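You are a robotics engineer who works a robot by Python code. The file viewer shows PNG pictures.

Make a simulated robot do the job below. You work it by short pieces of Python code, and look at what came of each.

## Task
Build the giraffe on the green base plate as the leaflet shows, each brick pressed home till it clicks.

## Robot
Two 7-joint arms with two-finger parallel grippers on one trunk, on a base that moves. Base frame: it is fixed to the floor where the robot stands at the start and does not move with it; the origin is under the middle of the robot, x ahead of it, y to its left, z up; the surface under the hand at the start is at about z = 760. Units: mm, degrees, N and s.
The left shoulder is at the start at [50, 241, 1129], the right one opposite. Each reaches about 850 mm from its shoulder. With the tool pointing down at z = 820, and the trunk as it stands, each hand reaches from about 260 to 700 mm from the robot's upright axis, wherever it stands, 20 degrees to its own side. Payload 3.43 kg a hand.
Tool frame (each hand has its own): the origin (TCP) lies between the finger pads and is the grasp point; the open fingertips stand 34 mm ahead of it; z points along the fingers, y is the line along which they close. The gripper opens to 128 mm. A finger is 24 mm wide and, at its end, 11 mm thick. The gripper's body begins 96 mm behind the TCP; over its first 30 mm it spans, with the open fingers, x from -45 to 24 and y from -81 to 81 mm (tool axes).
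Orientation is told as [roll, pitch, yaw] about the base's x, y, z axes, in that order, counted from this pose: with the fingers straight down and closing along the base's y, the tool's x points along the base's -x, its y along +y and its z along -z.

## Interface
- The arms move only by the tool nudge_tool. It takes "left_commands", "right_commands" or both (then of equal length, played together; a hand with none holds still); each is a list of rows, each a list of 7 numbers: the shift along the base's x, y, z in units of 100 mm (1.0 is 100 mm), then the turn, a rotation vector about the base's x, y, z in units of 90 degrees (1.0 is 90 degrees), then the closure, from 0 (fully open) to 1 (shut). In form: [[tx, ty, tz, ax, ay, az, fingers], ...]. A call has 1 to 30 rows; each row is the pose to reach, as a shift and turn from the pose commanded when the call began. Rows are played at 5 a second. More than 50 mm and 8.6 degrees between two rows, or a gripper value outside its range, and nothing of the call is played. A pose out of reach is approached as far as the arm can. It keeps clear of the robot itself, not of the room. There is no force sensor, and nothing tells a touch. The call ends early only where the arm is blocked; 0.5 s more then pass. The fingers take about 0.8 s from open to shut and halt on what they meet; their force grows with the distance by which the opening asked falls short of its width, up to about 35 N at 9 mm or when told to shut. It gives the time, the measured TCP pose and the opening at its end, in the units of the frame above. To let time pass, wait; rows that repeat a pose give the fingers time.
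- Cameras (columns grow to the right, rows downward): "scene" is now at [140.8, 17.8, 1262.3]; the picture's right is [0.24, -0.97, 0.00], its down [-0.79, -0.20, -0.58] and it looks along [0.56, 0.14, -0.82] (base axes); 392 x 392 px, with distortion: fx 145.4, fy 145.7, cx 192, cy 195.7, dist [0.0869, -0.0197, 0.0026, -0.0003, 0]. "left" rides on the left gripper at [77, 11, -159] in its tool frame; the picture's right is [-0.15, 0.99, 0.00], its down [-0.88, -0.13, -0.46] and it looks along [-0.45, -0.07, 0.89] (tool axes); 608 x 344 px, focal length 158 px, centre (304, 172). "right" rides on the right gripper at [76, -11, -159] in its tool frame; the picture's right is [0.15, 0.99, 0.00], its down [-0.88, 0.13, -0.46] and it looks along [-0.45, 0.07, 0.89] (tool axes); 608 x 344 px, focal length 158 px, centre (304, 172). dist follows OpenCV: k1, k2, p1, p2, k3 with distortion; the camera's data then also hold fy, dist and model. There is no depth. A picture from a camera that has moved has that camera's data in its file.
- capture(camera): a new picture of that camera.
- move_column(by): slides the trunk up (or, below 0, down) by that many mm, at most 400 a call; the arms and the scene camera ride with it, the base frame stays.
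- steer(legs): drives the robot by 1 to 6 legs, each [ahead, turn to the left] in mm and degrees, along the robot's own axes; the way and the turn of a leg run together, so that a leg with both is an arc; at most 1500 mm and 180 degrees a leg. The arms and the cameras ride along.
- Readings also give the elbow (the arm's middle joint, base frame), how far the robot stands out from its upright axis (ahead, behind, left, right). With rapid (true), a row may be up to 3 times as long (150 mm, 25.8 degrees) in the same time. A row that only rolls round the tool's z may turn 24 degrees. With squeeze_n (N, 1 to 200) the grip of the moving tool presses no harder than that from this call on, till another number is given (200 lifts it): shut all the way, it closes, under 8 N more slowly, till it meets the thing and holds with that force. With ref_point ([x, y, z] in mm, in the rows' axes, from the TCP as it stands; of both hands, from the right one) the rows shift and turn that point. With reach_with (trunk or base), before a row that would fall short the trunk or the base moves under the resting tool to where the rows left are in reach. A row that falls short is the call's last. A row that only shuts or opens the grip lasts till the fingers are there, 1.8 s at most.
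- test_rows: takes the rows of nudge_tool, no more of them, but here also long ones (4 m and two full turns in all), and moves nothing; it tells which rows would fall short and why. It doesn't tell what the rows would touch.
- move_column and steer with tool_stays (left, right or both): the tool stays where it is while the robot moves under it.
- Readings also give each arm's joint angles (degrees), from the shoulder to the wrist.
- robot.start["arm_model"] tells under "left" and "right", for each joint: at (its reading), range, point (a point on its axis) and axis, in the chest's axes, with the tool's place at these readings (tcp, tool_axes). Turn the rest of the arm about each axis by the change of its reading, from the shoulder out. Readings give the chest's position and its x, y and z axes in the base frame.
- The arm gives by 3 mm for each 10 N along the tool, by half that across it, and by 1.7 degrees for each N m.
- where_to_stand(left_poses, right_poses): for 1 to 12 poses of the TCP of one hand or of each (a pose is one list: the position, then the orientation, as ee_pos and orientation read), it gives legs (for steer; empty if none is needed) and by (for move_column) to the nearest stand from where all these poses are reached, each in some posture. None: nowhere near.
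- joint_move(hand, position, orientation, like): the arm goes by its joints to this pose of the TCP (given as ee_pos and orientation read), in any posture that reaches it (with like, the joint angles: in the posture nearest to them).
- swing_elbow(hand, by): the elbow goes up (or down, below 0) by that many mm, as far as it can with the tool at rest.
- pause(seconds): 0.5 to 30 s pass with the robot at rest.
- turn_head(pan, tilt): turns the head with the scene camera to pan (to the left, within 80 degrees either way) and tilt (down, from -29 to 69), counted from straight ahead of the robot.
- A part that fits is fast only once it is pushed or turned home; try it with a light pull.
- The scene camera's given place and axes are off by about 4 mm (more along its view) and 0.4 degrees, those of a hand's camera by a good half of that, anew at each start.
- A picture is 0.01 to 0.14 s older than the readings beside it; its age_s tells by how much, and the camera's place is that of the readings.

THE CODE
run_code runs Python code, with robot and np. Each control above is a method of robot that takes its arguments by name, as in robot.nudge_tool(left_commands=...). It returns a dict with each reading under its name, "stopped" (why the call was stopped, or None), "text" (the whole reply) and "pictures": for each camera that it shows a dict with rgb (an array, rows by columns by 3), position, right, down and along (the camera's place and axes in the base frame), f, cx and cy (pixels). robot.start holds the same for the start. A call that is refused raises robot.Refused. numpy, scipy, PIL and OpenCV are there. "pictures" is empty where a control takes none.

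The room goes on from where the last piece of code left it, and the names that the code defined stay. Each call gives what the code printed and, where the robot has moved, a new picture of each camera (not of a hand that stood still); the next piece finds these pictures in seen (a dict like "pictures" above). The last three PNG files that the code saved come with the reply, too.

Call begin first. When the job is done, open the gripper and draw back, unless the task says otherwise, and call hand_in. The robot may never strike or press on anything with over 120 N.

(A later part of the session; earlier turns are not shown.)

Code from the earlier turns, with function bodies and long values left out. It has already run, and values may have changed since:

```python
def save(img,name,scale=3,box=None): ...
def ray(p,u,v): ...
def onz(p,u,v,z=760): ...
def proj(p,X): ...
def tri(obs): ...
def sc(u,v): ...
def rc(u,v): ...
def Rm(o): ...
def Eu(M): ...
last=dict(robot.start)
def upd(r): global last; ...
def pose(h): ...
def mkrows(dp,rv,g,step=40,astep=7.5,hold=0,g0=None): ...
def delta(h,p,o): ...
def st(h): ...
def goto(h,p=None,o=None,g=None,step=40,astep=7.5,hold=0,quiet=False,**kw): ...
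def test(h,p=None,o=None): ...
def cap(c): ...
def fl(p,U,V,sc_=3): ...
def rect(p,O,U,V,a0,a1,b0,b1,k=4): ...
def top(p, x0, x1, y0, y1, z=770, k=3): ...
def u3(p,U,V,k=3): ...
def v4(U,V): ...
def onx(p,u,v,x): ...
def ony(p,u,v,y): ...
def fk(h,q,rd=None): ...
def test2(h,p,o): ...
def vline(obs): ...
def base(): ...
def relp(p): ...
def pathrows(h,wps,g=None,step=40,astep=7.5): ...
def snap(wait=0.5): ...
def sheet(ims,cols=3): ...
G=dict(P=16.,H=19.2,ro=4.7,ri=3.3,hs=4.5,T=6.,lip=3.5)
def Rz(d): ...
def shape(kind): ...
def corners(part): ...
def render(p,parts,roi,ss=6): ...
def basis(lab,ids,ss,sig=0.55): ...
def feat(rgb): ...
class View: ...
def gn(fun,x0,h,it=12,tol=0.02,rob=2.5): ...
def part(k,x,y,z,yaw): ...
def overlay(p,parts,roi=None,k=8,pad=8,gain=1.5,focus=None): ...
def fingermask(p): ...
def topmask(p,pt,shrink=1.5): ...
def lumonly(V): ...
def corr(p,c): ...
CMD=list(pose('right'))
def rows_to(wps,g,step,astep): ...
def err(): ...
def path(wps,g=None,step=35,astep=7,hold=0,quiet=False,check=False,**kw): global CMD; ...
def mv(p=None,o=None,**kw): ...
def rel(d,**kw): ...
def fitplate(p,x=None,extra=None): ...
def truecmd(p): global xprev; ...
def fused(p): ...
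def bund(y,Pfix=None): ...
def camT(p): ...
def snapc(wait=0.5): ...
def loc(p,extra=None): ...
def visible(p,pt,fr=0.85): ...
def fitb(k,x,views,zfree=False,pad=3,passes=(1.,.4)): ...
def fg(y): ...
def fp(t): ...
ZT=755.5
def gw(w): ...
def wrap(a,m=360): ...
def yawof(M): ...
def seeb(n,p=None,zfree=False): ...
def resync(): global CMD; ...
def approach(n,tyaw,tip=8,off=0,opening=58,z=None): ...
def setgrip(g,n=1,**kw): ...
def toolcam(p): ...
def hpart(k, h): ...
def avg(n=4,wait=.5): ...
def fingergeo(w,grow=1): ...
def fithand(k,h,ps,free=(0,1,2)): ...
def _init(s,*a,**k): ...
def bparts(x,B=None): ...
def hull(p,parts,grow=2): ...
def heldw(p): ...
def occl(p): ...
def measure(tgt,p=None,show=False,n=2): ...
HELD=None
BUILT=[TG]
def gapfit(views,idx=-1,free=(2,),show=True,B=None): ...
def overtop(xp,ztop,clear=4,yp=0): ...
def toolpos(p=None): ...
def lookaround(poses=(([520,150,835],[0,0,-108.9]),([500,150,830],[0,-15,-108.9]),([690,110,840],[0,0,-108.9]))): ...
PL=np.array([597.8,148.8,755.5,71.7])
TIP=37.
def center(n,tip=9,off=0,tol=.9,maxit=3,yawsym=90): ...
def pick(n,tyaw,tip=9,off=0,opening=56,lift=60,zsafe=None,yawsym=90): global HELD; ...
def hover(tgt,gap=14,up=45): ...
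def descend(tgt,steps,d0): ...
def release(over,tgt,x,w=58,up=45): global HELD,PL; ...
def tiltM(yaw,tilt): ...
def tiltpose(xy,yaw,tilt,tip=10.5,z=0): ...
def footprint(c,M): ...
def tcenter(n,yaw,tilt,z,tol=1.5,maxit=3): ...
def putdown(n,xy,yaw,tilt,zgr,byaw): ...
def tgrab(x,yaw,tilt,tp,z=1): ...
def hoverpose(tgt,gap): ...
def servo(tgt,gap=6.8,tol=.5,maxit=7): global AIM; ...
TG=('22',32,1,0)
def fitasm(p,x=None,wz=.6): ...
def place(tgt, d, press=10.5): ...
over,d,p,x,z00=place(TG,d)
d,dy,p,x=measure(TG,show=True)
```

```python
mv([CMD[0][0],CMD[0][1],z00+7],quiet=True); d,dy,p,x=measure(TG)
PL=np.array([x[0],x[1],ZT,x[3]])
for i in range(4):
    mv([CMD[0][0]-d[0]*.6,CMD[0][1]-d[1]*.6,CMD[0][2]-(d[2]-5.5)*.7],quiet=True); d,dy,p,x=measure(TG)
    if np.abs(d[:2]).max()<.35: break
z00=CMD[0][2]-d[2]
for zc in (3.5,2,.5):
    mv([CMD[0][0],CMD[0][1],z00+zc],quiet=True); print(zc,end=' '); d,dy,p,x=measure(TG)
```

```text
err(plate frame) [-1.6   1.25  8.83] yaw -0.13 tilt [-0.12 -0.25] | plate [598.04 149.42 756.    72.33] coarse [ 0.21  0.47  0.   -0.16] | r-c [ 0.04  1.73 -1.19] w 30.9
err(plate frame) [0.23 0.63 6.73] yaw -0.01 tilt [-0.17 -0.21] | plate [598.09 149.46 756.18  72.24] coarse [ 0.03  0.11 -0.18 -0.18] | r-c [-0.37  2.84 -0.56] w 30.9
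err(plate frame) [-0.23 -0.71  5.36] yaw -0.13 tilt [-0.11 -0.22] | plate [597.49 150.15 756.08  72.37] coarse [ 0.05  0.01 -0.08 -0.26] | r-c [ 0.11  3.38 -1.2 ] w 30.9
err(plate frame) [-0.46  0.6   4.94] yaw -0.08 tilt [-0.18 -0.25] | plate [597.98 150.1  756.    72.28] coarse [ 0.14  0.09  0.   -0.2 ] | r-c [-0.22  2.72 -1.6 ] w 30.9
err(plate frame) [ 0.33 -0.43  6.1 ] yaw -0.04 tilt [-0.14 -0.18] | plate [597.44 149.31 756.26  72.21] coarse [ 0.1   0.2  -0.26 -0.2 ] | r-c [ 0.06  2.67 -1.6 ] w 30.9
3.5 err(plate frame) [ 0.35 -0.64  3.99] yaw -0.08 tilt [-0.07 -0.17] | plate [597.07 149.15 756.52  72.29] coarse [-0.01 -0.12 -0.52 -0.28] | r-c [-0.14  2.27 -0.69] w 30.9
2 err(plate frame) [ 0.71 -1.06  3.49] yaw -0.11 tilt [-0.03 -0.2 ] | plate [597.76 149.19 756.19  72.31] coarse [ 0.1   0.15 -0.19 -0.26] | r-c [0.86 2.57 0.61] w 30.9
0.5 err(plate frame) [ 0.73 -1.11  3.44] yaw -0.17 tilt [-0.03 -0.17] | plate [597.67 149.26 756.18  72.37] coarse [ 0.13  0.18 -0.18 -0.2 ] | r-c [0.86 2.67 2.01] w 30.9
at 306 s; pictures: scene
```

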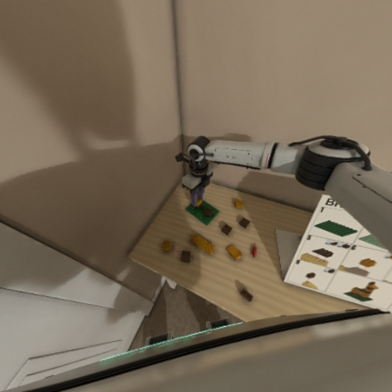

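```python
def gapread(tgt): return last['right_ee_pos'][2]-HELD[1][2]-bparts(PL,[tgt])[0]['t'][2]
print('gap by reading',gapread(TG), fithand('22',HELD[1],[p],(0,1,3))[0])
for i in range(4):
    mv([CMD[0][0]-d[0]*.7,CMD[0][1]-d[1]*.7,z00+2.3],quiet=True); d,dy,p,x=measure(TG,show=True); print('   gap by reading',round(gapread(TG),2),'cmd',CMD[0],last['right_joint angles'])
    if np.abs(d[:2]).max()<.3: break
```

```text
gap by reading 4.214016456718014 [-0.77  0.35 43.09 -1.71  0.   -0.5 ]
err(plate frame) [ 0.62 -1.07  3.41] yaw -0.10 tilt [-0.26 -0.04] | plate [597.31 149.09 756.    72.26] coarse [ 0.18  0.32  0.   -0.2 ] | r-c [1.35 2.82 0.31] w 30.9
   gap by reading 4.31 cmd [606.75 177.38 828.19] [79.2, 18.0, -95.1, 66.9, -96.3, 78.1, 12.1]
err(plate frame) [ 0.84 -1.01  3.81] yaw -0.16 tilt [-0.23  0.01] | plate [596.11 149.77 756.12  72.34] coarse [ 0.19  0.15 -0.12 -0.25] | r-c [1.   3.71 0.41] w 30.9
   gap by reading 4.41 cmd [605.9  177.19 828.19] [79.2, 17.9, -95.1, 67.0, -96.3, 78.2, 12.3]
err(plate frame) [ 0.76 -1.02  3.65] yaw -0.14 tilt [-0.23  0.02] | plate [595.88 149.86 756.28  72.31] coarse [ 0.23  0.21 -0.28 -0.26] | r-c [1.65 4.05 0.41] w 30.9
   gap by reading 4.41 cmd [605.05 176.85 828.19] [79.2, 17.9, -95.1, 67.0, -96.3, 78.2, 12.3]
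err(plate frame) [ 0.79 -1.03  3.81] yaw -0.31 tilt [-0.3  -0.06] | plate [595.25 149.49 756.28  72.48] coarse [ 0.3   0.22 -0.28 -0.24] | r-c [2.49 3.35 0.61] w 30.9
   gap by reading 4.61 cmd [604.21 176.55 828.19] [79.2, 18.0, -95.1, 67.5, -96.4, 78.1, 12.7]
at 310 s; pictures: scene, a.png
```

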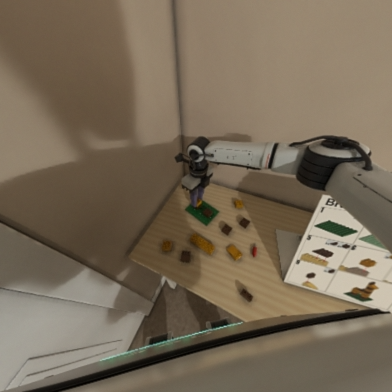

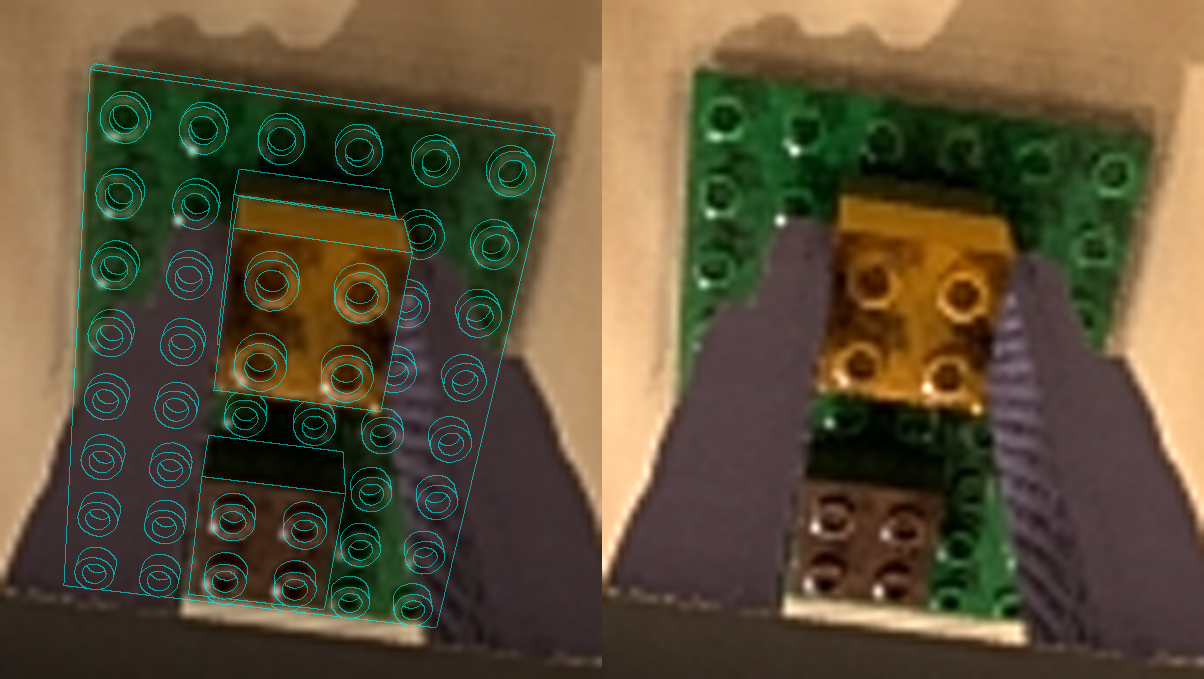

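```python
mv([CMD[0][0],CMD[0][1],z00+13],quiet=True); d,dy,p,x=measure(TG)
PL=np.array([x[0],x[1],ZT,x[3]])
def col(by):
    global CMD
    r=upd(robot.move_column(by=by)); CMD=[CMD[0]+[0,0,by],CMD[1]]
    return r
for by in (-2,-2,4,-4,4):
    col(by); print(by,last['chest position'],last['right_joint angles'],end=' '); d,dy,p,x=measure(TG)
```

```text
err(plate frame) [ 0.3  -0.1  12.55] yaw -0.25 tilt [-0.16 -0.  ] | plate [595.22 149.46 756.    72.36] coarse [ 0.51  0.44  0.   -0.18] | r-c [ 0.19  4.95 -1.79] w 30.9
-2 [93.8, -38.7, 1182.7] [80.8, 18.3, -95.8, 68.5, -95.0, 78.6, 13.2] err(plate frame) [ 0.05 -0.07 10.  ] yaw -0.28 tilt [-0.18 -0.02] | plate [595.73 150.04 756.    72.38] coarse [ 0.21  0.33  0.   -0.2 ] | r-c [ 1.39  4.15 -1.69] w 30.9
-2 [93.9, -38.7, 1182.7] [80.5, 18.3, -95.9, 68.3, -95.1, 78.4, 13.1] err(plate frame) [-0.06 -0.02  7.84] yaw -0.29 tilt [-0.2  -0.07] | plate [595.54 150.23 755.82  72.44] coarse [ 0.29  0.45  0.18 -0.14] | r-c [ 0.59  3.75 -2.89] w 30.9
4 [93.8, -38.8, 1182.8] [81.0, 18.4, -95.7, 68.7, -94.9, 78.8, 13.3] err(plate frame) [-0.03 -0.14 12.23] yaw -0.27 tilt [-0.22 -0.04] | plate [595.58 150.01 756.    72.4 ] coarse [ 0.34  0.49  0.   -0.18] | r-c [ 0.89  3.85 -1.59] w 30.9
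-4 [93.8, -38.7, 1182.7] [80.5, 18.2, -95.9, 68.3, -95.2, 78.4, 13.1] err(plate frame) [-0.27  0.04  7.24] yaw -0.30 tilt [-0.18 -0.05] | plate [595.63 150.4  756.    72.46] coarse [ 0.19  0.2   0.   -0.23] | r-c [ 1.09  4.55 -3.49] w 30.9
4 [93.8, -38.8, 1182.7] [80.9, 18.4, -95.7, 68.7, -94.9, 78.8, 13.3] err(plate frame) [ 0.42 -0.21 12.86] yaw -0.34 tilt [-0.16 -0.07] | plate [595.14 149.39 756.    72.5 ] coarse [ 0.25  0.42  0.   -0.24] | r-c [ 0.99  3.75 -1.39] w 30.9
at 317 s; pictures: scene, right
```

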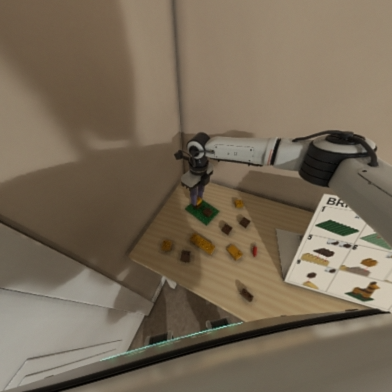

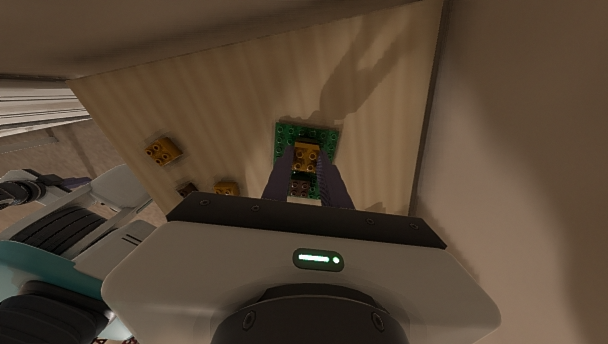

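```python
for by in (-6,-3,-2):
    col(by); print(by,last['chest position'],last['right_joint angles'],end=' '); d,dy,p,x=measure(TG); print('   gap by reading',round(gapread(TG),2))
```

```text
-6 [92.7, -38.7, 1179.2] [80.5, 18.3, -95.5, 68.5, -95.3, 78.7, 13.2] err(plate frame) [ 0.14 -0.09  6.28] yaw -0.25 tilt [-0.2  -0.03] | plate [595.37 148.81 756.1   72.37] coarse [ 0.1   0.35 -0.1  -0.16] | r-c [ 0.49  2.85 -2.09] w 30.9
   gap by reading 6.61
-3 [93.2, -38.6, 1174.3] [80.7, 18.3, -95.6, 68.5, -95.1, 78.8, 13.2] err(plate frame) [ 0.26 -0.02  3.4 ] yaw -0.20 tilt [-0.21 -0.05] | plate [595.43 149.06 756.    72.35] coarse [ 0.13  0.37  0.   -0.22] | r-c [ 0.59  3.15 -1.79] w 30.9
   gap by reading 3.91
-2 [92.8, -38.6, 1174.4] [80.7, 18.3, -95.6, 68.3, -95.1, 78.8, 13.1] err(plate frame) [ 0.22 -0.02  3.31] yaw -0.25 tilt [-0.18 -0.05] | plate [595.47 149.1  756.    72.38] coarse [ 0.13  0.34  0.   -0.27] | r-c [0.59 3.15 0.11] w 30.9
   gap by reading 3.81
at 321 s; pictures: scene, right, left
```

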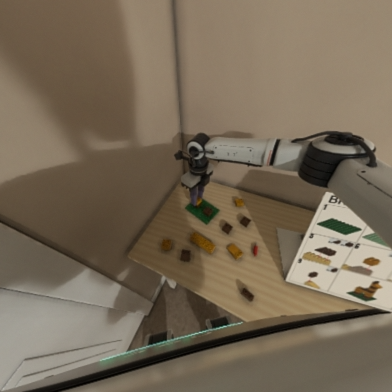

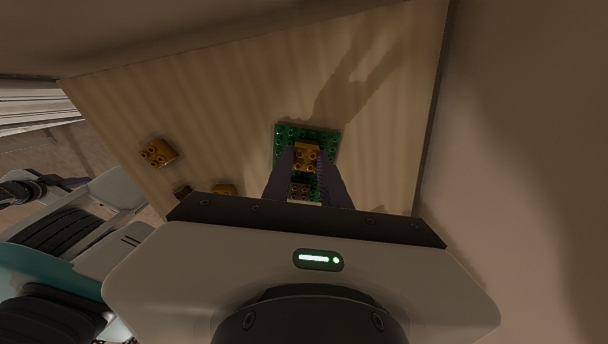

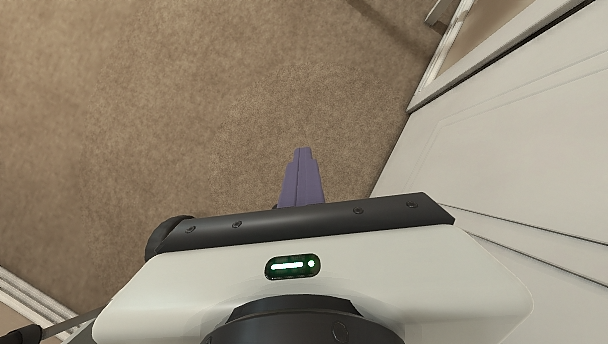

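```python
def press(tgt,d,over0,steps=(2.5,2.5,2.5,2.5,2),stop_extra=None):
    z0=CMD[0][2]; d0=d[2]
    for s_ in steps:
        rel([0,0,-s_],quiet=True,step=3); d,dy,p,x=measure(tgt); over=over0+z0-CMD[0][2]-(d0-d[2]); print('     over %.1f  gap by reading %.2f'%(over,gapread(tgt)))
    return over,d,p,x
over,d,p,x=press(TG,d,1.9)
```

```text
err(plate frame) [ 0.22 -0.05  3.3 ] yaw -0.30 tilt [-0.21 -0.03] | plate [595.38 149.09 756.    72.42] coarse [ 0.19  0.27  0.   -0.2 ] | r-c [0.49 3.15 2.61] w 30.9
     over 4.4  gap by reading 3.81
err(plate frame) [ 0.35 -0.09  3.43] yaw -0.33 tilt [ 0.05 -0.04] | plate [595.12 149.66 756.09  72.52] coarse [ 0.13  0.1  -0.09 -0.27] | r-c [0.59 3.35 5.11] w 30.9
     over 7.0  gap by reading 3.81
err(plate frame) [ 0.34 -0.03  3.43] yaw -0.33 tilt [ 0.16 -0.09] | plate [595.09 149.71 756.    72.52] coarse [ 0.05  0.1   0.   -0.23] | r-c [0.59 3.45 7.51] w 30.9
     over 9.5  gap by reading 3.71
err(plate frame) [ 0.35 -0.03  3.35] yaw -0.31 tilt [ 0.18 -0.07] | plate [594.95 149.28 756.14  72.51] coarse [ 0.24  0.17 -0.14 -0.14] | r-c [ 0.59  3.45 10.01] w 30.9
     over 11.9  gap by reading 3.71
err(plate frame) [ 0.37 -0.07  3.29] yaw -0.27 tilt [ 0.1  -0.06] | plate [594.93 149.44 756.16  72.47] coarse [ 0.15  0.1  -0.16 -0.2 ] | r-c [ 0.59  3.55 12.01] w 30.9
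     over 13.9  gap by reading 3.71
at 326 s; pictures: scene
```

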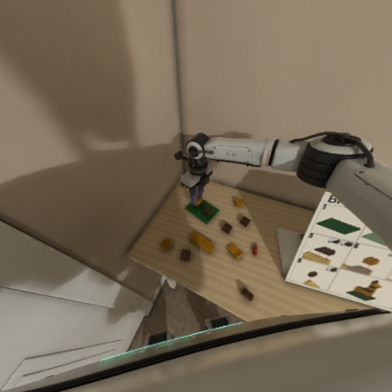

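```python
hsave=HELD; psave=p
release(over,TG,x)
setgrip(0,quiet=True)
def lookaround(poses):
    out=[]
    for p_,o_ in poses:
        mv(p_,o_,check=True,quiet=True); out.append(avg(3))
    return out
GV=lookaround((([520,150,860],[0,0,-108.9]),([500,160,850],[0,-15,-108.9]),([690,110,860],[0,0,-108.9]),([570,60,860],[0,0,-108.9])))
gapfit(GV); gapfit(GV,free=(0,1,2,3,4,5),show=False)
```

```text
single [4.06] plate [594.61 150.79 755.91  72.7 ]
  single [4.35] plate [594.54 148.94 756.    72.77]
  single [3.05] plate [594.96 150.31 756.    72.85]
  single [2.83] plate [593.77 150.61 756.57  72.71]
joint [3.81] 0.39197346676987227
  single [-0.19 -1.29  1.09 -0.71 -1.13  0.6 ] plate [594.61 150.79 755.91  72.7 ]
  single [-0.43 -0.95  3.11 -0.6   0.46  0.35] plate [594.54 148.94 756.    72.77]
  single [ 0.1   0.23  3.25  1.13 -0.5  -0.13] plate [594.96 150.31 756.    72.85]
  single [ 0.35  0.17  2.74  0.83 -1.2   0.08] plate [593.77 150.61 756.57  72.71]
joint [ 0.01 -0.35  3.59 -0.38 -0.3   0.16] 0.3824804431597034
at 337 s; pictures: scene, right
```

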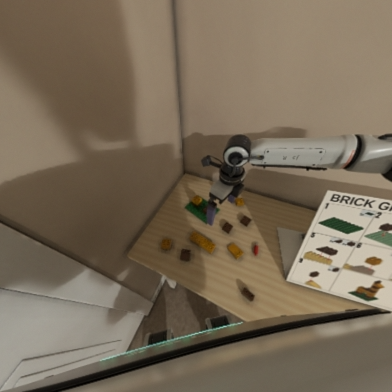

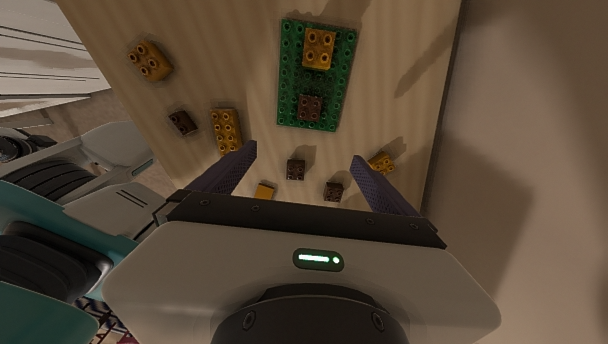

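```python
PL=np.array([594.5,150.2,ZT,72.7])
def toolpos(B=None):
    global BUILT
    p=avg(2); sv=BUILT
    x,_=fitasm(p); tp,tM=camT(p); return Rz(x[3]).T@(tp-x[:3]),x,p     # tool in the plate frame
def toppress(xp,layer,steps=(5,3,3,3,3,3),proud=3.5,studs=True,yp=0,lift=True,g=1):
    global PL
    zt=G['T']+G['H']*(layer+1)+(G['hs'] if studs else 0)+TIP     # tool z over the plate's bottom when flush
    want=np.array([xp,yp,zt+proud+4]); M=Rm([0,0,PL[3]-180]); c=PL[:3]+Rz(PL[3])@want
    zs=max(CMD[0][2],c[2]+25)
    if zs>CMD[0][2]+2: mv([CMD[0][0],CMD[0][1],zs],quiet=True)
    mv([c[0],c[1]-2,zs],M,g=g,quiet=True,hold=2,check=True); upd(robot.pause(seconds=.5)); mv(c-err()[0]+[0,0,2],M,step=10,quiet=True)
    for i in range(3):
        t,x,p=toolpos(); e=want-t; print('aim',e)
        if np.abs(e).max()<1: break
        rel(Rz(x[3])@e*.9,quiet=True)
    z00=CMD[0][2]-(t[2]-zt)
    for s_ in steps:
        rel([0,0,-s_],quiet=True,step=3); t,x,p=toolpos(); gap=t[2]-zt
        print('cmd gap %.1f  gap %.2f  by reading %.2f  over %.1f'%(CMD[0][2]-z00,gap,last['right_ee_pos'][2]-ZT-zt,gap-(CMD[0][2]-z00)),t[:2]-want[:2],x)
    PL=np.array([x[0],x[1],ZT,x[3]])
    if lift: mv([CMD[0][0],CMD[0][1],z00+2],step=5,quiet=True); rel([0,0,30],step=15,quiet=True)
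    return z00
z00=toppress(32,1)
```

```text
aim [ 3.26 -2.13  0.49]
aim [ 0.66 -0.88  0.08]
cmd gap 2.4  gap 3.94  by reading 4.70  over 1.5 [ 2.41 -1.48] [595.22 150.89 756.    72.72]
cmd gap -0.6  gap 3.54  by reading 4.30  over 4.1 [-1.42  0.56] [597.98 154.21 756.    72.27]
cmd gap -3.6  gap 1.52  by reading 1.90  over 5.1 [ 2.93 -1.15] [594.51 150.76 755.92  72.64]
cmd gap -6.6  gap 0.39  by reading 1.20  over 7.0 [ 2.48 -1.15] [595.   150.65 756.11  72.73]
cmd gap -9.6  gap 0.53  by reading 1.20  over 10.1 [ 2.65 -1.34] [594.69 150.48 756.    72.67]
cmd gap -12.6  gap 0.48  by reading 1.20  over 13.1 [ 2.5  -1.27] [594.48 150.41 756.12  72.68]
at 350 s; pictures: scene, right
```

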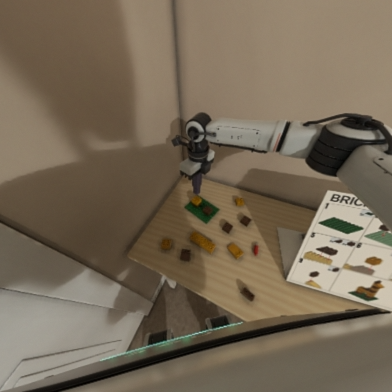

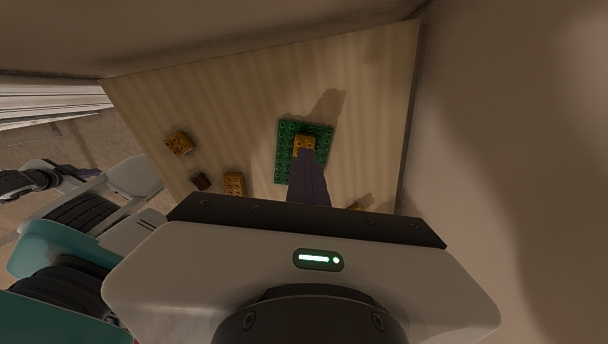

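```python
def fitasm(p,x=None,wz=.6):
    x=np.array(PL if x is None else x,float); z0=x[2]+.5; m0=occl(p); xi=x.copy()
    A=lambda x:[part('plate',*x)]+bparts(x)
    f3=lambda y:[y[0],y[1],z0,y[2]]
    V=View(p,A(x),mask=m0,pad=6)
    y,e=gn(lambda y:V.res(A(f3(y))),x[[0,1,3]],[.7,.7,.5]); x=np.array(f3(y)); x0=x.copy()
    def mk(x):
        inner=~topmask(p,part('plate',*x))
        if BUILT: inner|=hull(p,bparts(x),2)
        return lumonly(View(p,A(x),mask=m0|~inner,pad=2))
    V=mk(x if np.abs(x-xi)[:2].max()<2.5 else (x+np.r_[xi[:2],z0,xi[3]])/2)
    cands=[gn(lambda y:V.res(A(f3(y))),x[[0,1,3]],[.3,.3,.3])]
    if np.abs(x-xi)[:2].max()>1.2: cands.append(gn(lambda y:V.res(A(f3(y))),xi[[0,1,3]],[.4,.4,.3]))
    y,e=min(cands,key=lambda c:c[1]); xa=np.array(f3(y))
    xb,e=gn(lambda x:V.res(A(x)),xa,[.3,.3,.8,.3])
    if abs(xb[2]-z0)>3: xb=xa
    return wz*xa+(1-wz)*xb,x0
setgrip(0,quiet=True)
GV=lookaround((([690,110,865],[0,0,-108.9]),([500,160,855],[0,-15,-108.9])))
gapfit(GV)
mv([450,200,880],[0,0,-90],quiet=True)
ph=pick('o2',-70.4,tip=7,zsafe=870)
```

```text
single [0.26] plate [593.71 150.92 756.41  72.78]
  single [0.7] plate [594.17 151.26 755.97  72.71]
joint [0.62] 0.3734015046238429
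o2 brick [387.19 210.99 755.5   18.22] e 0.222 d [ -1.03  -7.19 -32.52] dyaw -1.66
o2 brick [387.04 211.82 755.5   18.93] e 0.31 d [-1.43  0.98  1.04] dyaw 0.65
o2 brick [386.62 211.4  755.5   19.19] e 0.292 d [-0.25  0.55 -0.41] dyaw 0.88
cmd [386.96 207.27 802.81] [  0.     0.   -72.06] read-cmd [-0.16  3.53 -2.41] [0.16 0.16 0.26] w 30.6 t 362.9
tz [np.float64(799.911214861748), np.float64(799.9118650278431)] held [ 0.3   0.12 44.41  0.    0.    0.  ] 0.22 w 30.6
at 365 s; pictures: scene, right, a.png, h.png
```

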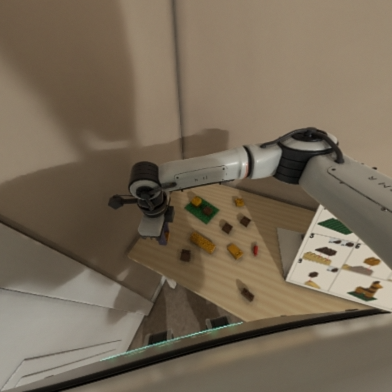

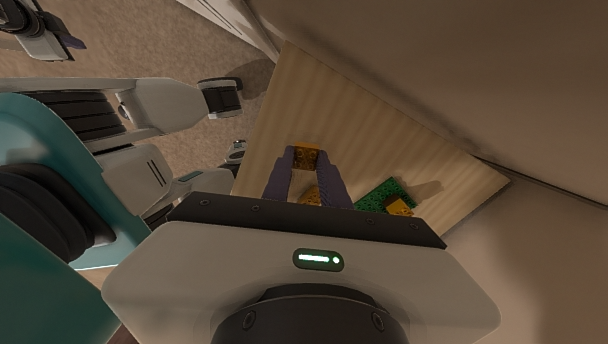

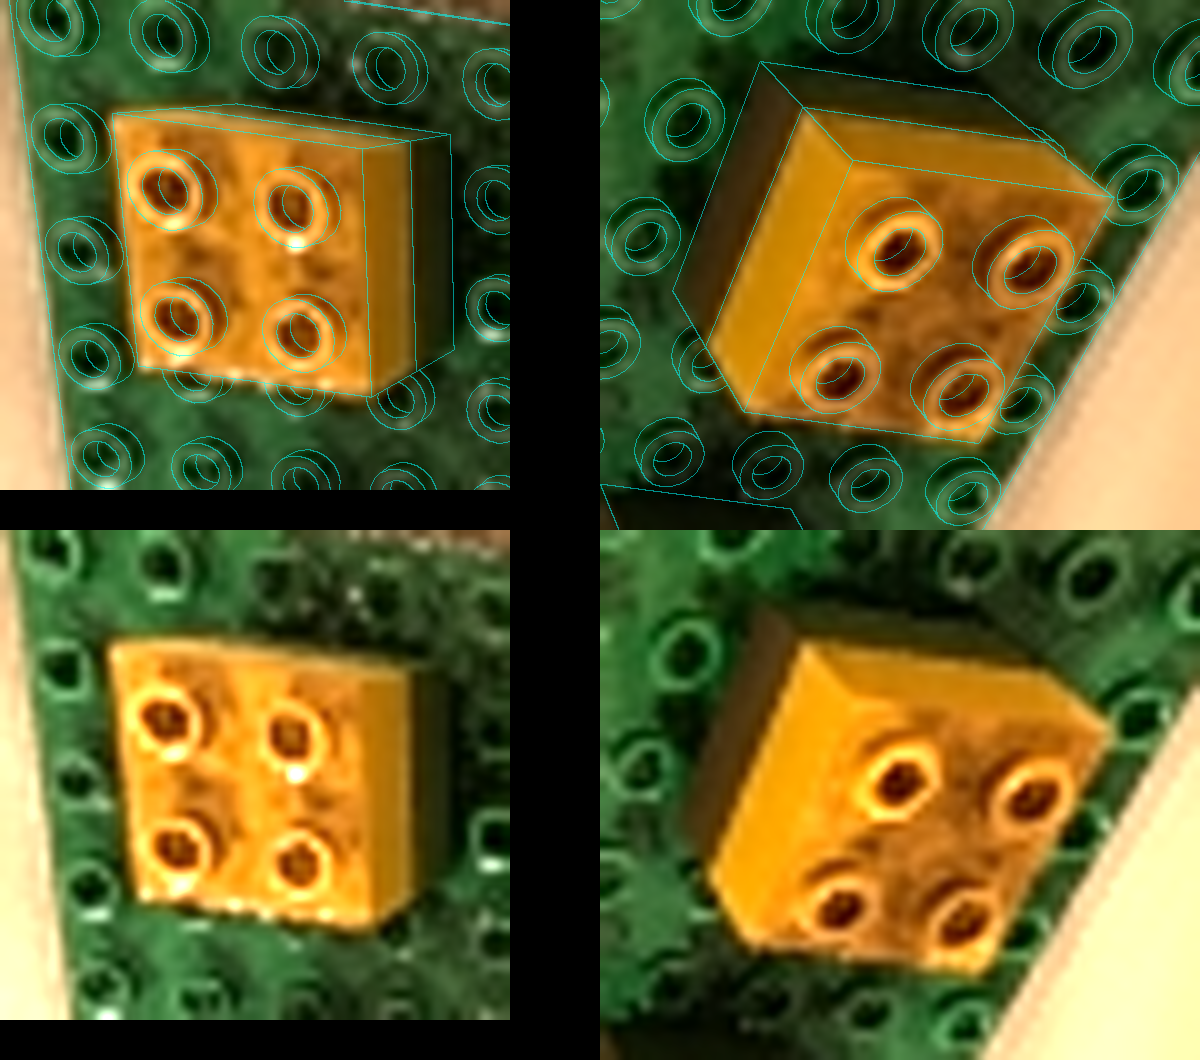

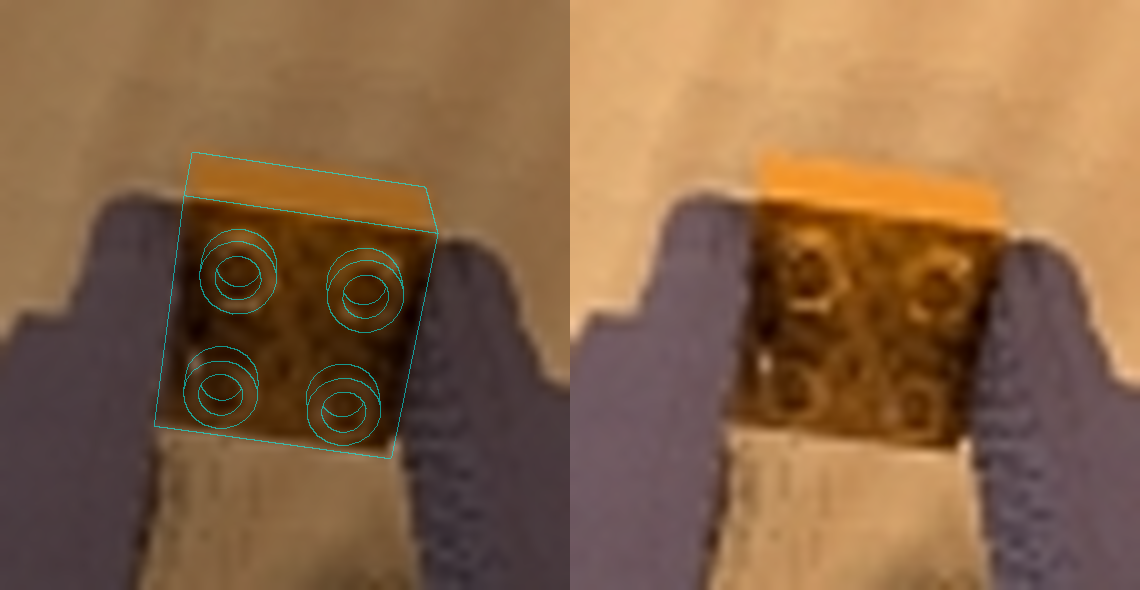

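```python
def servo(tgt,gap=6.5,tol=.35,maxit=12,verbose=True):
    global PL
    hist=[]
    for i in range(maxit):
        d,dy,p,x=measure(tgt); dz=gap-d[2]; PL=np.array([x[0],x[1],ZT,x[3]])*.5+PL*.5
        if abs(dz)<2.5: hist.append(CMD[0][:2]-d[:2])
        aim=(np.mean(hist,0)*.7+.3*hist[-1]) if hist else CMD[0][:2]-d[:2]
        if np.linalg.norm(d[:2])<tol+.025*i and -1.8<dz<1.2 and abs(dy)<.45: return d,dy,p,x
        mv(np.r_[aim,CMD[0][2]+dz*(.9 if abs(dz)>2 else .5)],Rz(-dy if abs(dy)>.3 else 0)@CMD[1],quiet=True,step=8)
    print('not converged'); return measure(tgt)
COL=0
def land(tgt,d):
    global COL
    z00=CMD[0][2]-d[2]
    for zc in (3.6,1.3):
        by=z00+zc-CMD[0][2]; col(by); COL+=by; print('cmd gap',zc,end=' '); d,dy,p,x=measure(tgt); print('     gap by reading %.2f'%gapread(tgt))
    return d[2]-zc,d,p,x
def uncol():
    global COL
    if abs(COL)>1: col(-COL); COL=0
HELD[1][5]=-.5; HELD[1][1]=.35
TG=('22',-32,1,0)
hover(TG)
d,dy,p,x=measure(TG,show=True); h,e=fithand('22',HELD[1],[p],(0,1)); print(h); HELD[1][0]=(HELD[1][0]+h[0])/2
d,dy,p,x=servo(TG)
over,d,p,x=land(TG,d)
```

```text
cmd [583.05 116.   841.82] [   0.      0.   -107.82] read-cmd [ 2.05  4.3  -2.32] [0.13 0.06 0.12] w 30.6 t 368.4
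err(plate frame) [-0.43  1.13 13.85] yaw -0.11 tilt [-0.05 -0.12] | plate [595.51 151.37 755.82  72.9 ] coarse [0.03 0.21 0.18 0.11] | r-c [ 1.95  4.2  -2.12] w 30.6
[ 0.73  0.28 44.41  0.    0.   -0.5 ]
err(plate frame) [-0.23  0.89 13.77] yaw -0.01 tilt [-0.05 -0.12] | plate [595.44 151.4  756.    72.8 ] coarse [0.14 0.11 0.   0.07] | r-c [ 2.05  4.2  -2.02] w 30.6
err(plate frame) [0.4  0.67 6.53] yaw -0.13 tilt [-0.11 -0.13] | plate [595.29 150.76 755.85  72.97] coarse [0.08 0.18 0.15 0.07] | r-c [ 0.83  3.84 -3.08] w 30.6
err(plate frame) [-1.02  0.56  7.93] yaw -0.08 tilt [-0.09 -0.1 ] | plate [594.8  150.7  756.19  72.87] coarse [ 0.02  0.13 -0.19  0.04] | r-c [-0.48  2.32 -0.46] w 30.6
err(plate frame) [-0.35  0.05  6.8 ] yaw -0.08 tilt [-0.12 -0.06] | plate [595.3  150.46 755.89  72.86] coarse [0.05 0.13 0.11 0.  ] | r-c [ 0.27  2.59 -1.55] w 30.6
cmd gap 3.6 err(plate frame) [-0.2  -0.1   3.31] yaw 0.07 tilt [-0.13 -0.11] | plate [594.95 151.42 755.78  72.71] coarse [0.1  0.11 0.22 0.08] | r-c [ 0.07  4.09 -2.74] w 30.6
     gap by reading 3.09
cmd gap 1.3 err(plate frame) [-0.17 -0.02  3.09] yaw -0.01 tilt [-0.14 -0.1 ] | plate [594.96 151.36 755.7   72.78] coarse [0.09 0.15 0.3  0.05] | r-c [ 0.07  4.09 -0.74] w 30.6
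     gap by reading 2.79
at 375 s; pictures: scene, right, left, a.png
```

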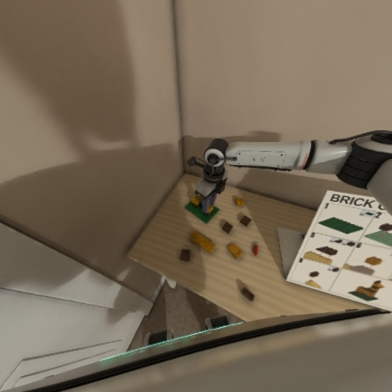

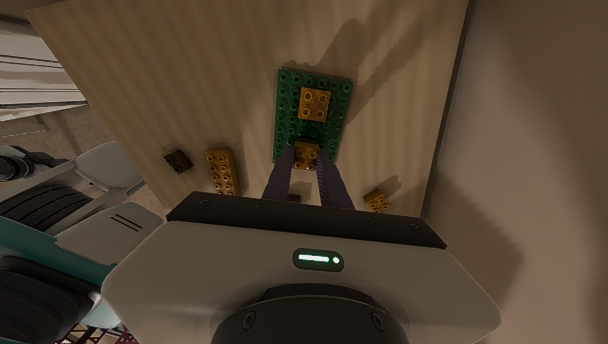

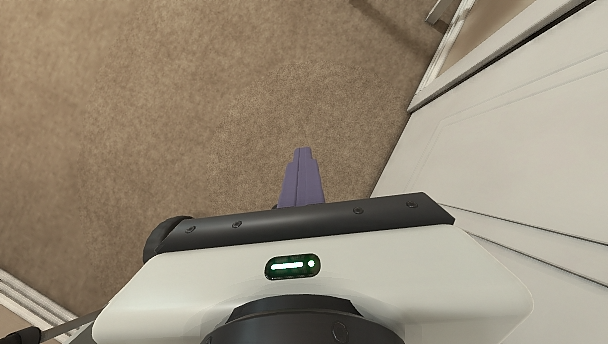

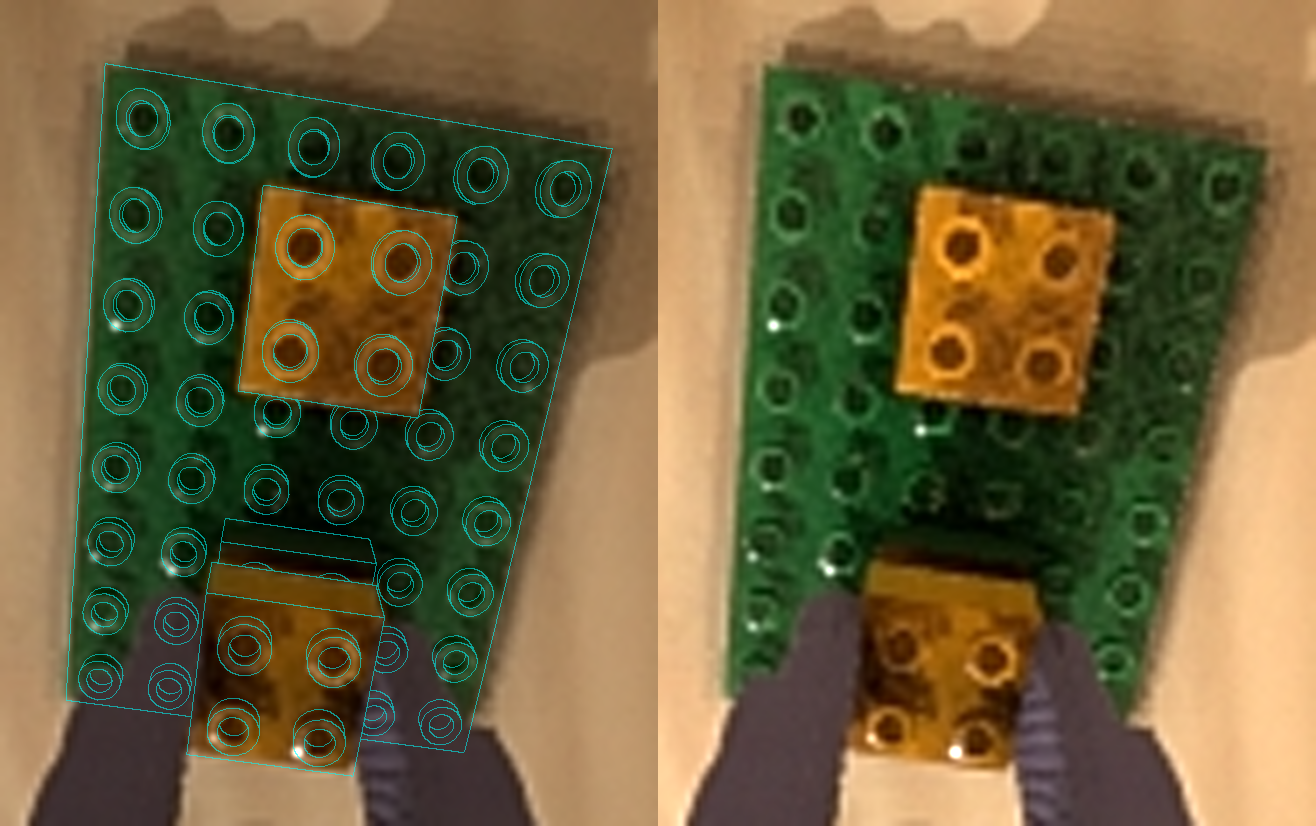

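```python
over,d,p,x=press(TG,d,over,steps=(2.5,2.5,2.5,2.5,2))
```

```text
err(plate frame) [-0.19 -0.04  2.62] yaw 0.00 tilt [-0.24  0.16] | plate [594.36 151.17 755.64  72.67] coarse [0.16 0.11 0.36 0.17] | r-c [-1.13  3.49  2.06] w 30.6
     over 3.8  gap by reading 3.09
err(plate frame) [-0.18 -0.02  1.14] yaw -0.02 tilt [-0.21  0.14] | plate [595.16 151.6  755.89  72.7 ] coarse [0.07 0.14 0.11 0.05] | r-c [0.37 4.29 2.96] w 30.6
     over 4.8  gap by reading 1.49
err(plate frame) [-0.16  0.03 -0.24] yaw -0.04 tilt [-0.1   0.02] | plate [594.79 151.36 755.87  72.78] coarse [0.07 0.15 0.13 0.04] | r-c [-1.13  3.89  3.86] w 30.6
     over 6.0  gap by reading -0.11
err(plate frame) [-0.13 -0.04 -0.4 ] yaw 0.04 tilt [-0.1   0.02] | plate [594.72 151.34 756.    72.71] coarse [0.15 0.14 0.   0.13] | r-c [-1.13  3.89  6.36] w 30.6
     over 8.3  gap by reading -0.11
err(plate frame) [-0.16  0.02 -0.3 ] yaw -0.02 tilt [-0.1   0.03] | plate [594.76 151.45 755.9   72.76] coarse [0.1  0.14 0.1  0.07] | r-c [-1.13  3.99  8.36] w 30.6
     over 10.4  gap by reading -0.11
at 380 s; pictures: scene, right
```

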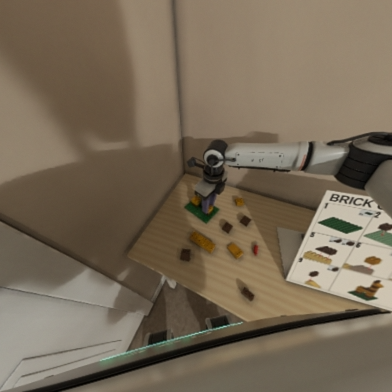

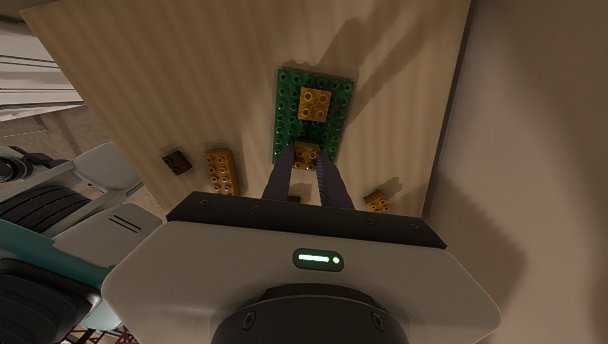

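```python
release(over,TG,x); uncol()
GV=lookaround((([680,60,868],[0,0,-108.9]),([490,90,865],[0,-10,-108.9])))
gapfit(GV)
ph=pick('long',-101.1,tip=7,opening=50,zsafe=870,yawsym=180,lift=70)
print(fithand('62',HELD[1],[ph],(0,1,5)),fithand('62',HELD[1],[ph],(0,1,3,5)))
```

```text
single [0.44] plate [596.32 151.14 756.34  72.73]
  single [0.12] plate [596.52 152.   756.26  72.72]
joint [0.22] 0.3193275623394788
long brick [448.22  92.82 755.5   79.19] e 0.331 d [ -3.9   -6.43 -32.42] dyaw 0.08
long brick [448.06  92.74 755.5   79.11] e 0.413 d [ 1.46  0.84 -0.2 ] dyaw 0.05
long brick [448.37  91.4  755.5   79.22] e 0.403 d [ 0.86 -0.57 -0.46] dyaw 0.1
cmd [445.36  86.3  801.92] [   0.      0.   -101.02] read-cmd [ 2.24  5.3  -2.22] [0.31 0.04 0.12] w 30.2 t 393.7
tz [np.float64(799.9575733940325), np.float64(799.9175733940325)] held [-0.57  0.37 44.44  0.    0.    0.  ] 0.361 w 30.2
(array([-0.59,  0.42, 44.44,  0.  ,  0.  , -0.34]), np.float64(0.3689042677930953)) (array([-0.91,  0.36, 44.44, -0.96,  0.  , -0.15]), np.float64(0.368141871162413))
at 396 s; pictures: scene, right, left, a.png, h.png
```

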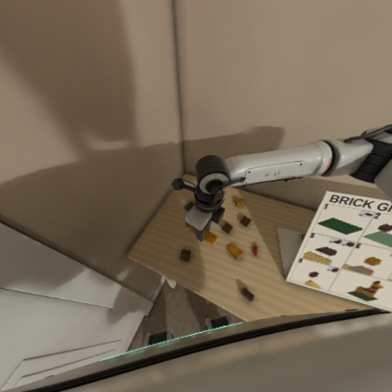

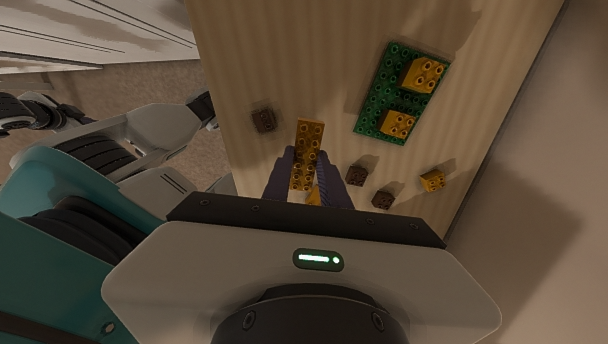

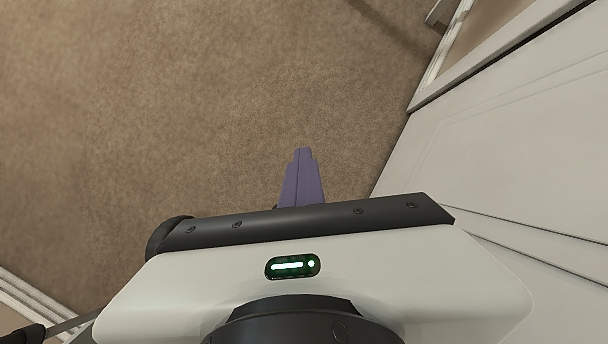

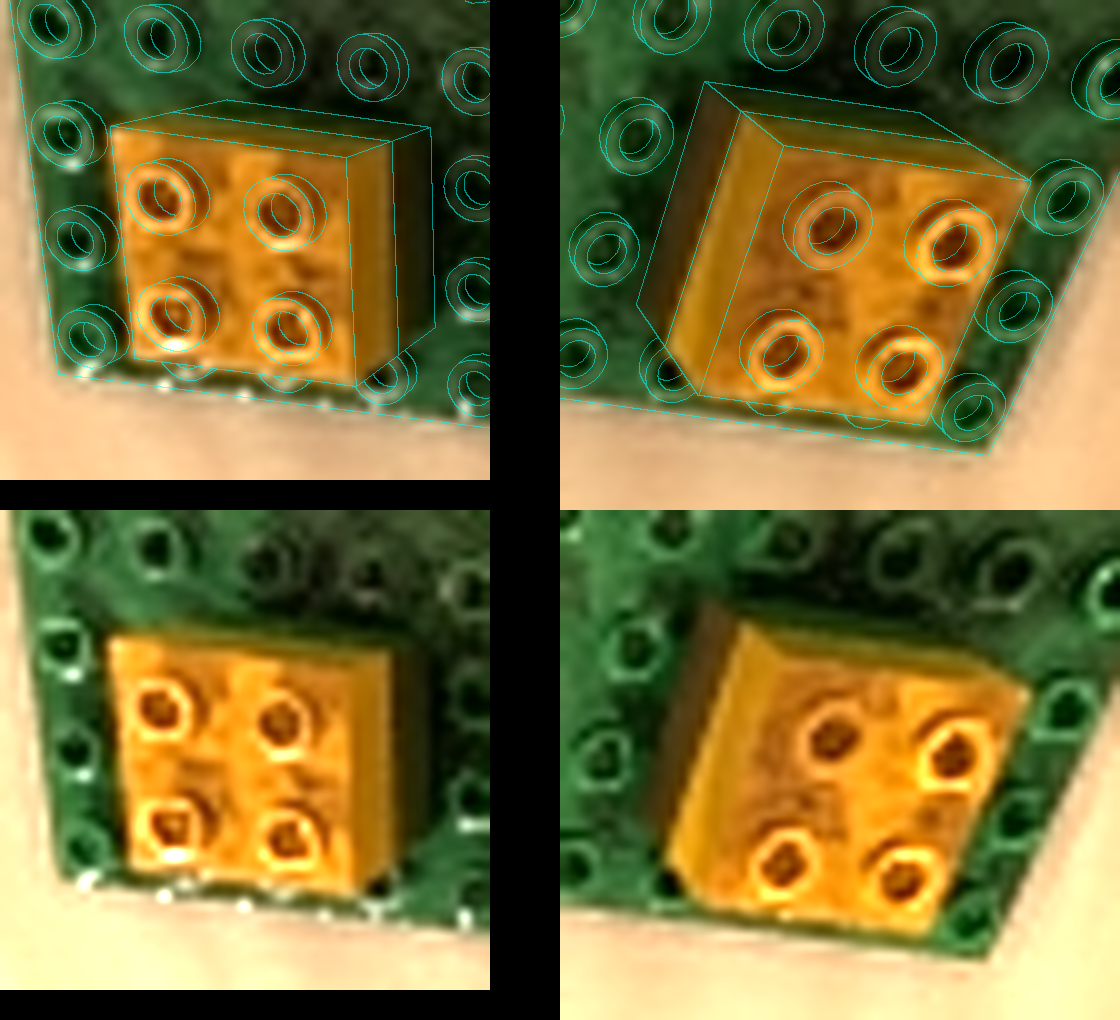

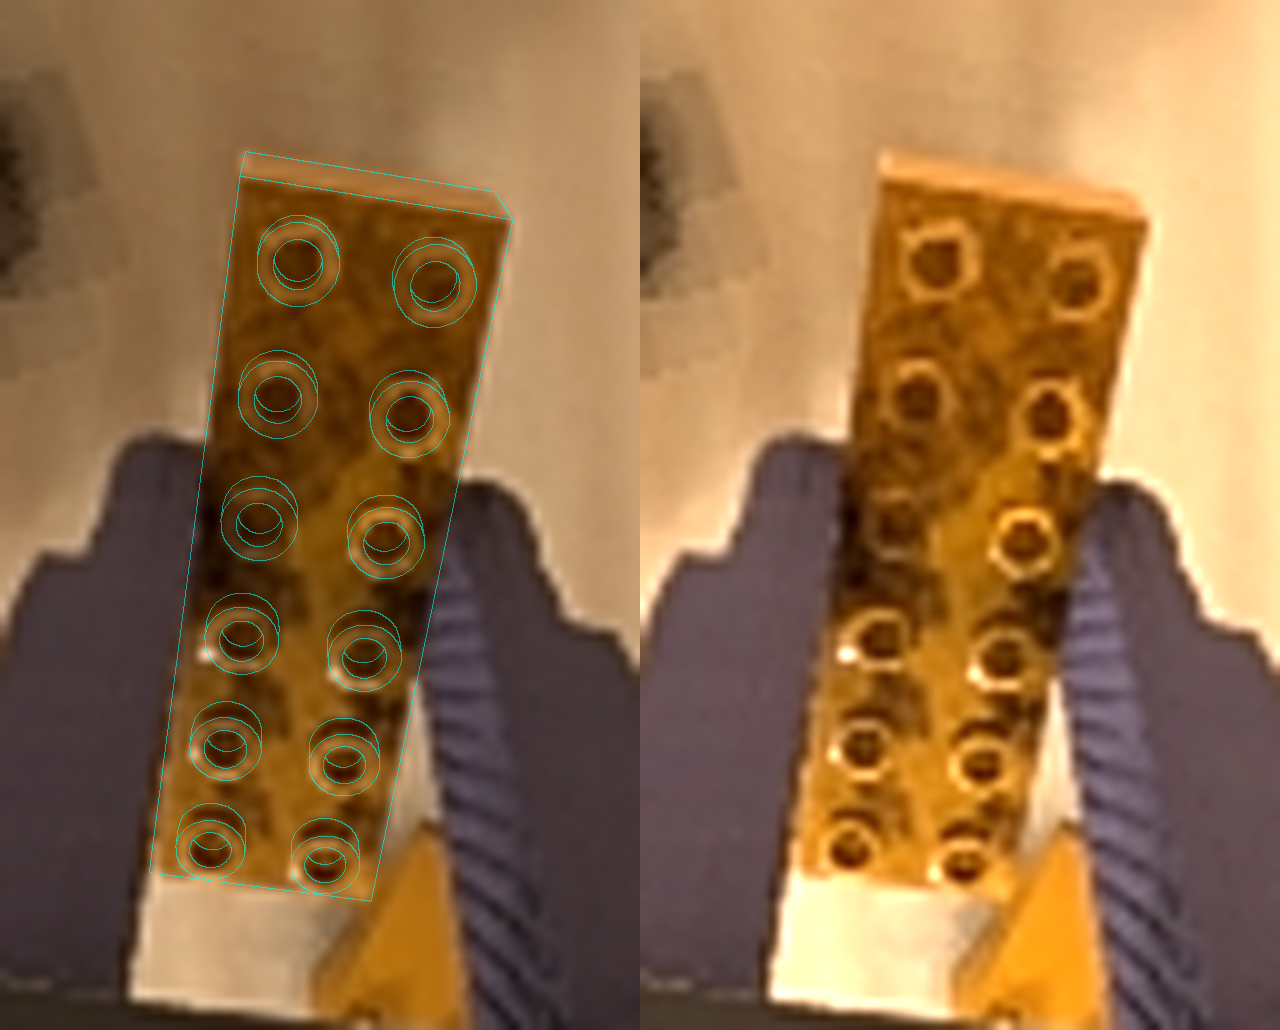

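```python
PL=np.array([596.4,151.5,ZT,72.7]); HELD[1][5]=-.4
TG=('62',0,2,0)
hover(TG,up=35)
d,dy,p,x=measure(TG,show=True); print(fithand('62',HELD[1],[p],(0,1,5)),fithand('62',HELD[1],[p],(0,1,2,3,5)))
```

```text
cmd [594.91 147.32 857.88] [   0.     0.  -107.8] read-cmd [2.09 4.58 2.72] [ 0.13 -0.25  0.2 ] w 30.2 t 399.1
err(plate frame) [ 0.88 -0.32 15.72] yaw 0.32 tilt [-0.21  0.09] | plate [596.96 151.4  755.96  72.44] coarse [0.8  1.31 0.04 0.47] | r-c [2.29 4.78 2.92] w 30.2
(array([-0.41,  0.35, 44.44,  0.  ,  0.  , -0.3 ]), np.float64(0.529709800774717)) (array([ 3.17, -0.05, 38.62,  3.1 ,  0.  , -0.43]), np.float64(0.5290837711497217))
at 400 s; pictures: scene, right, a.png
```

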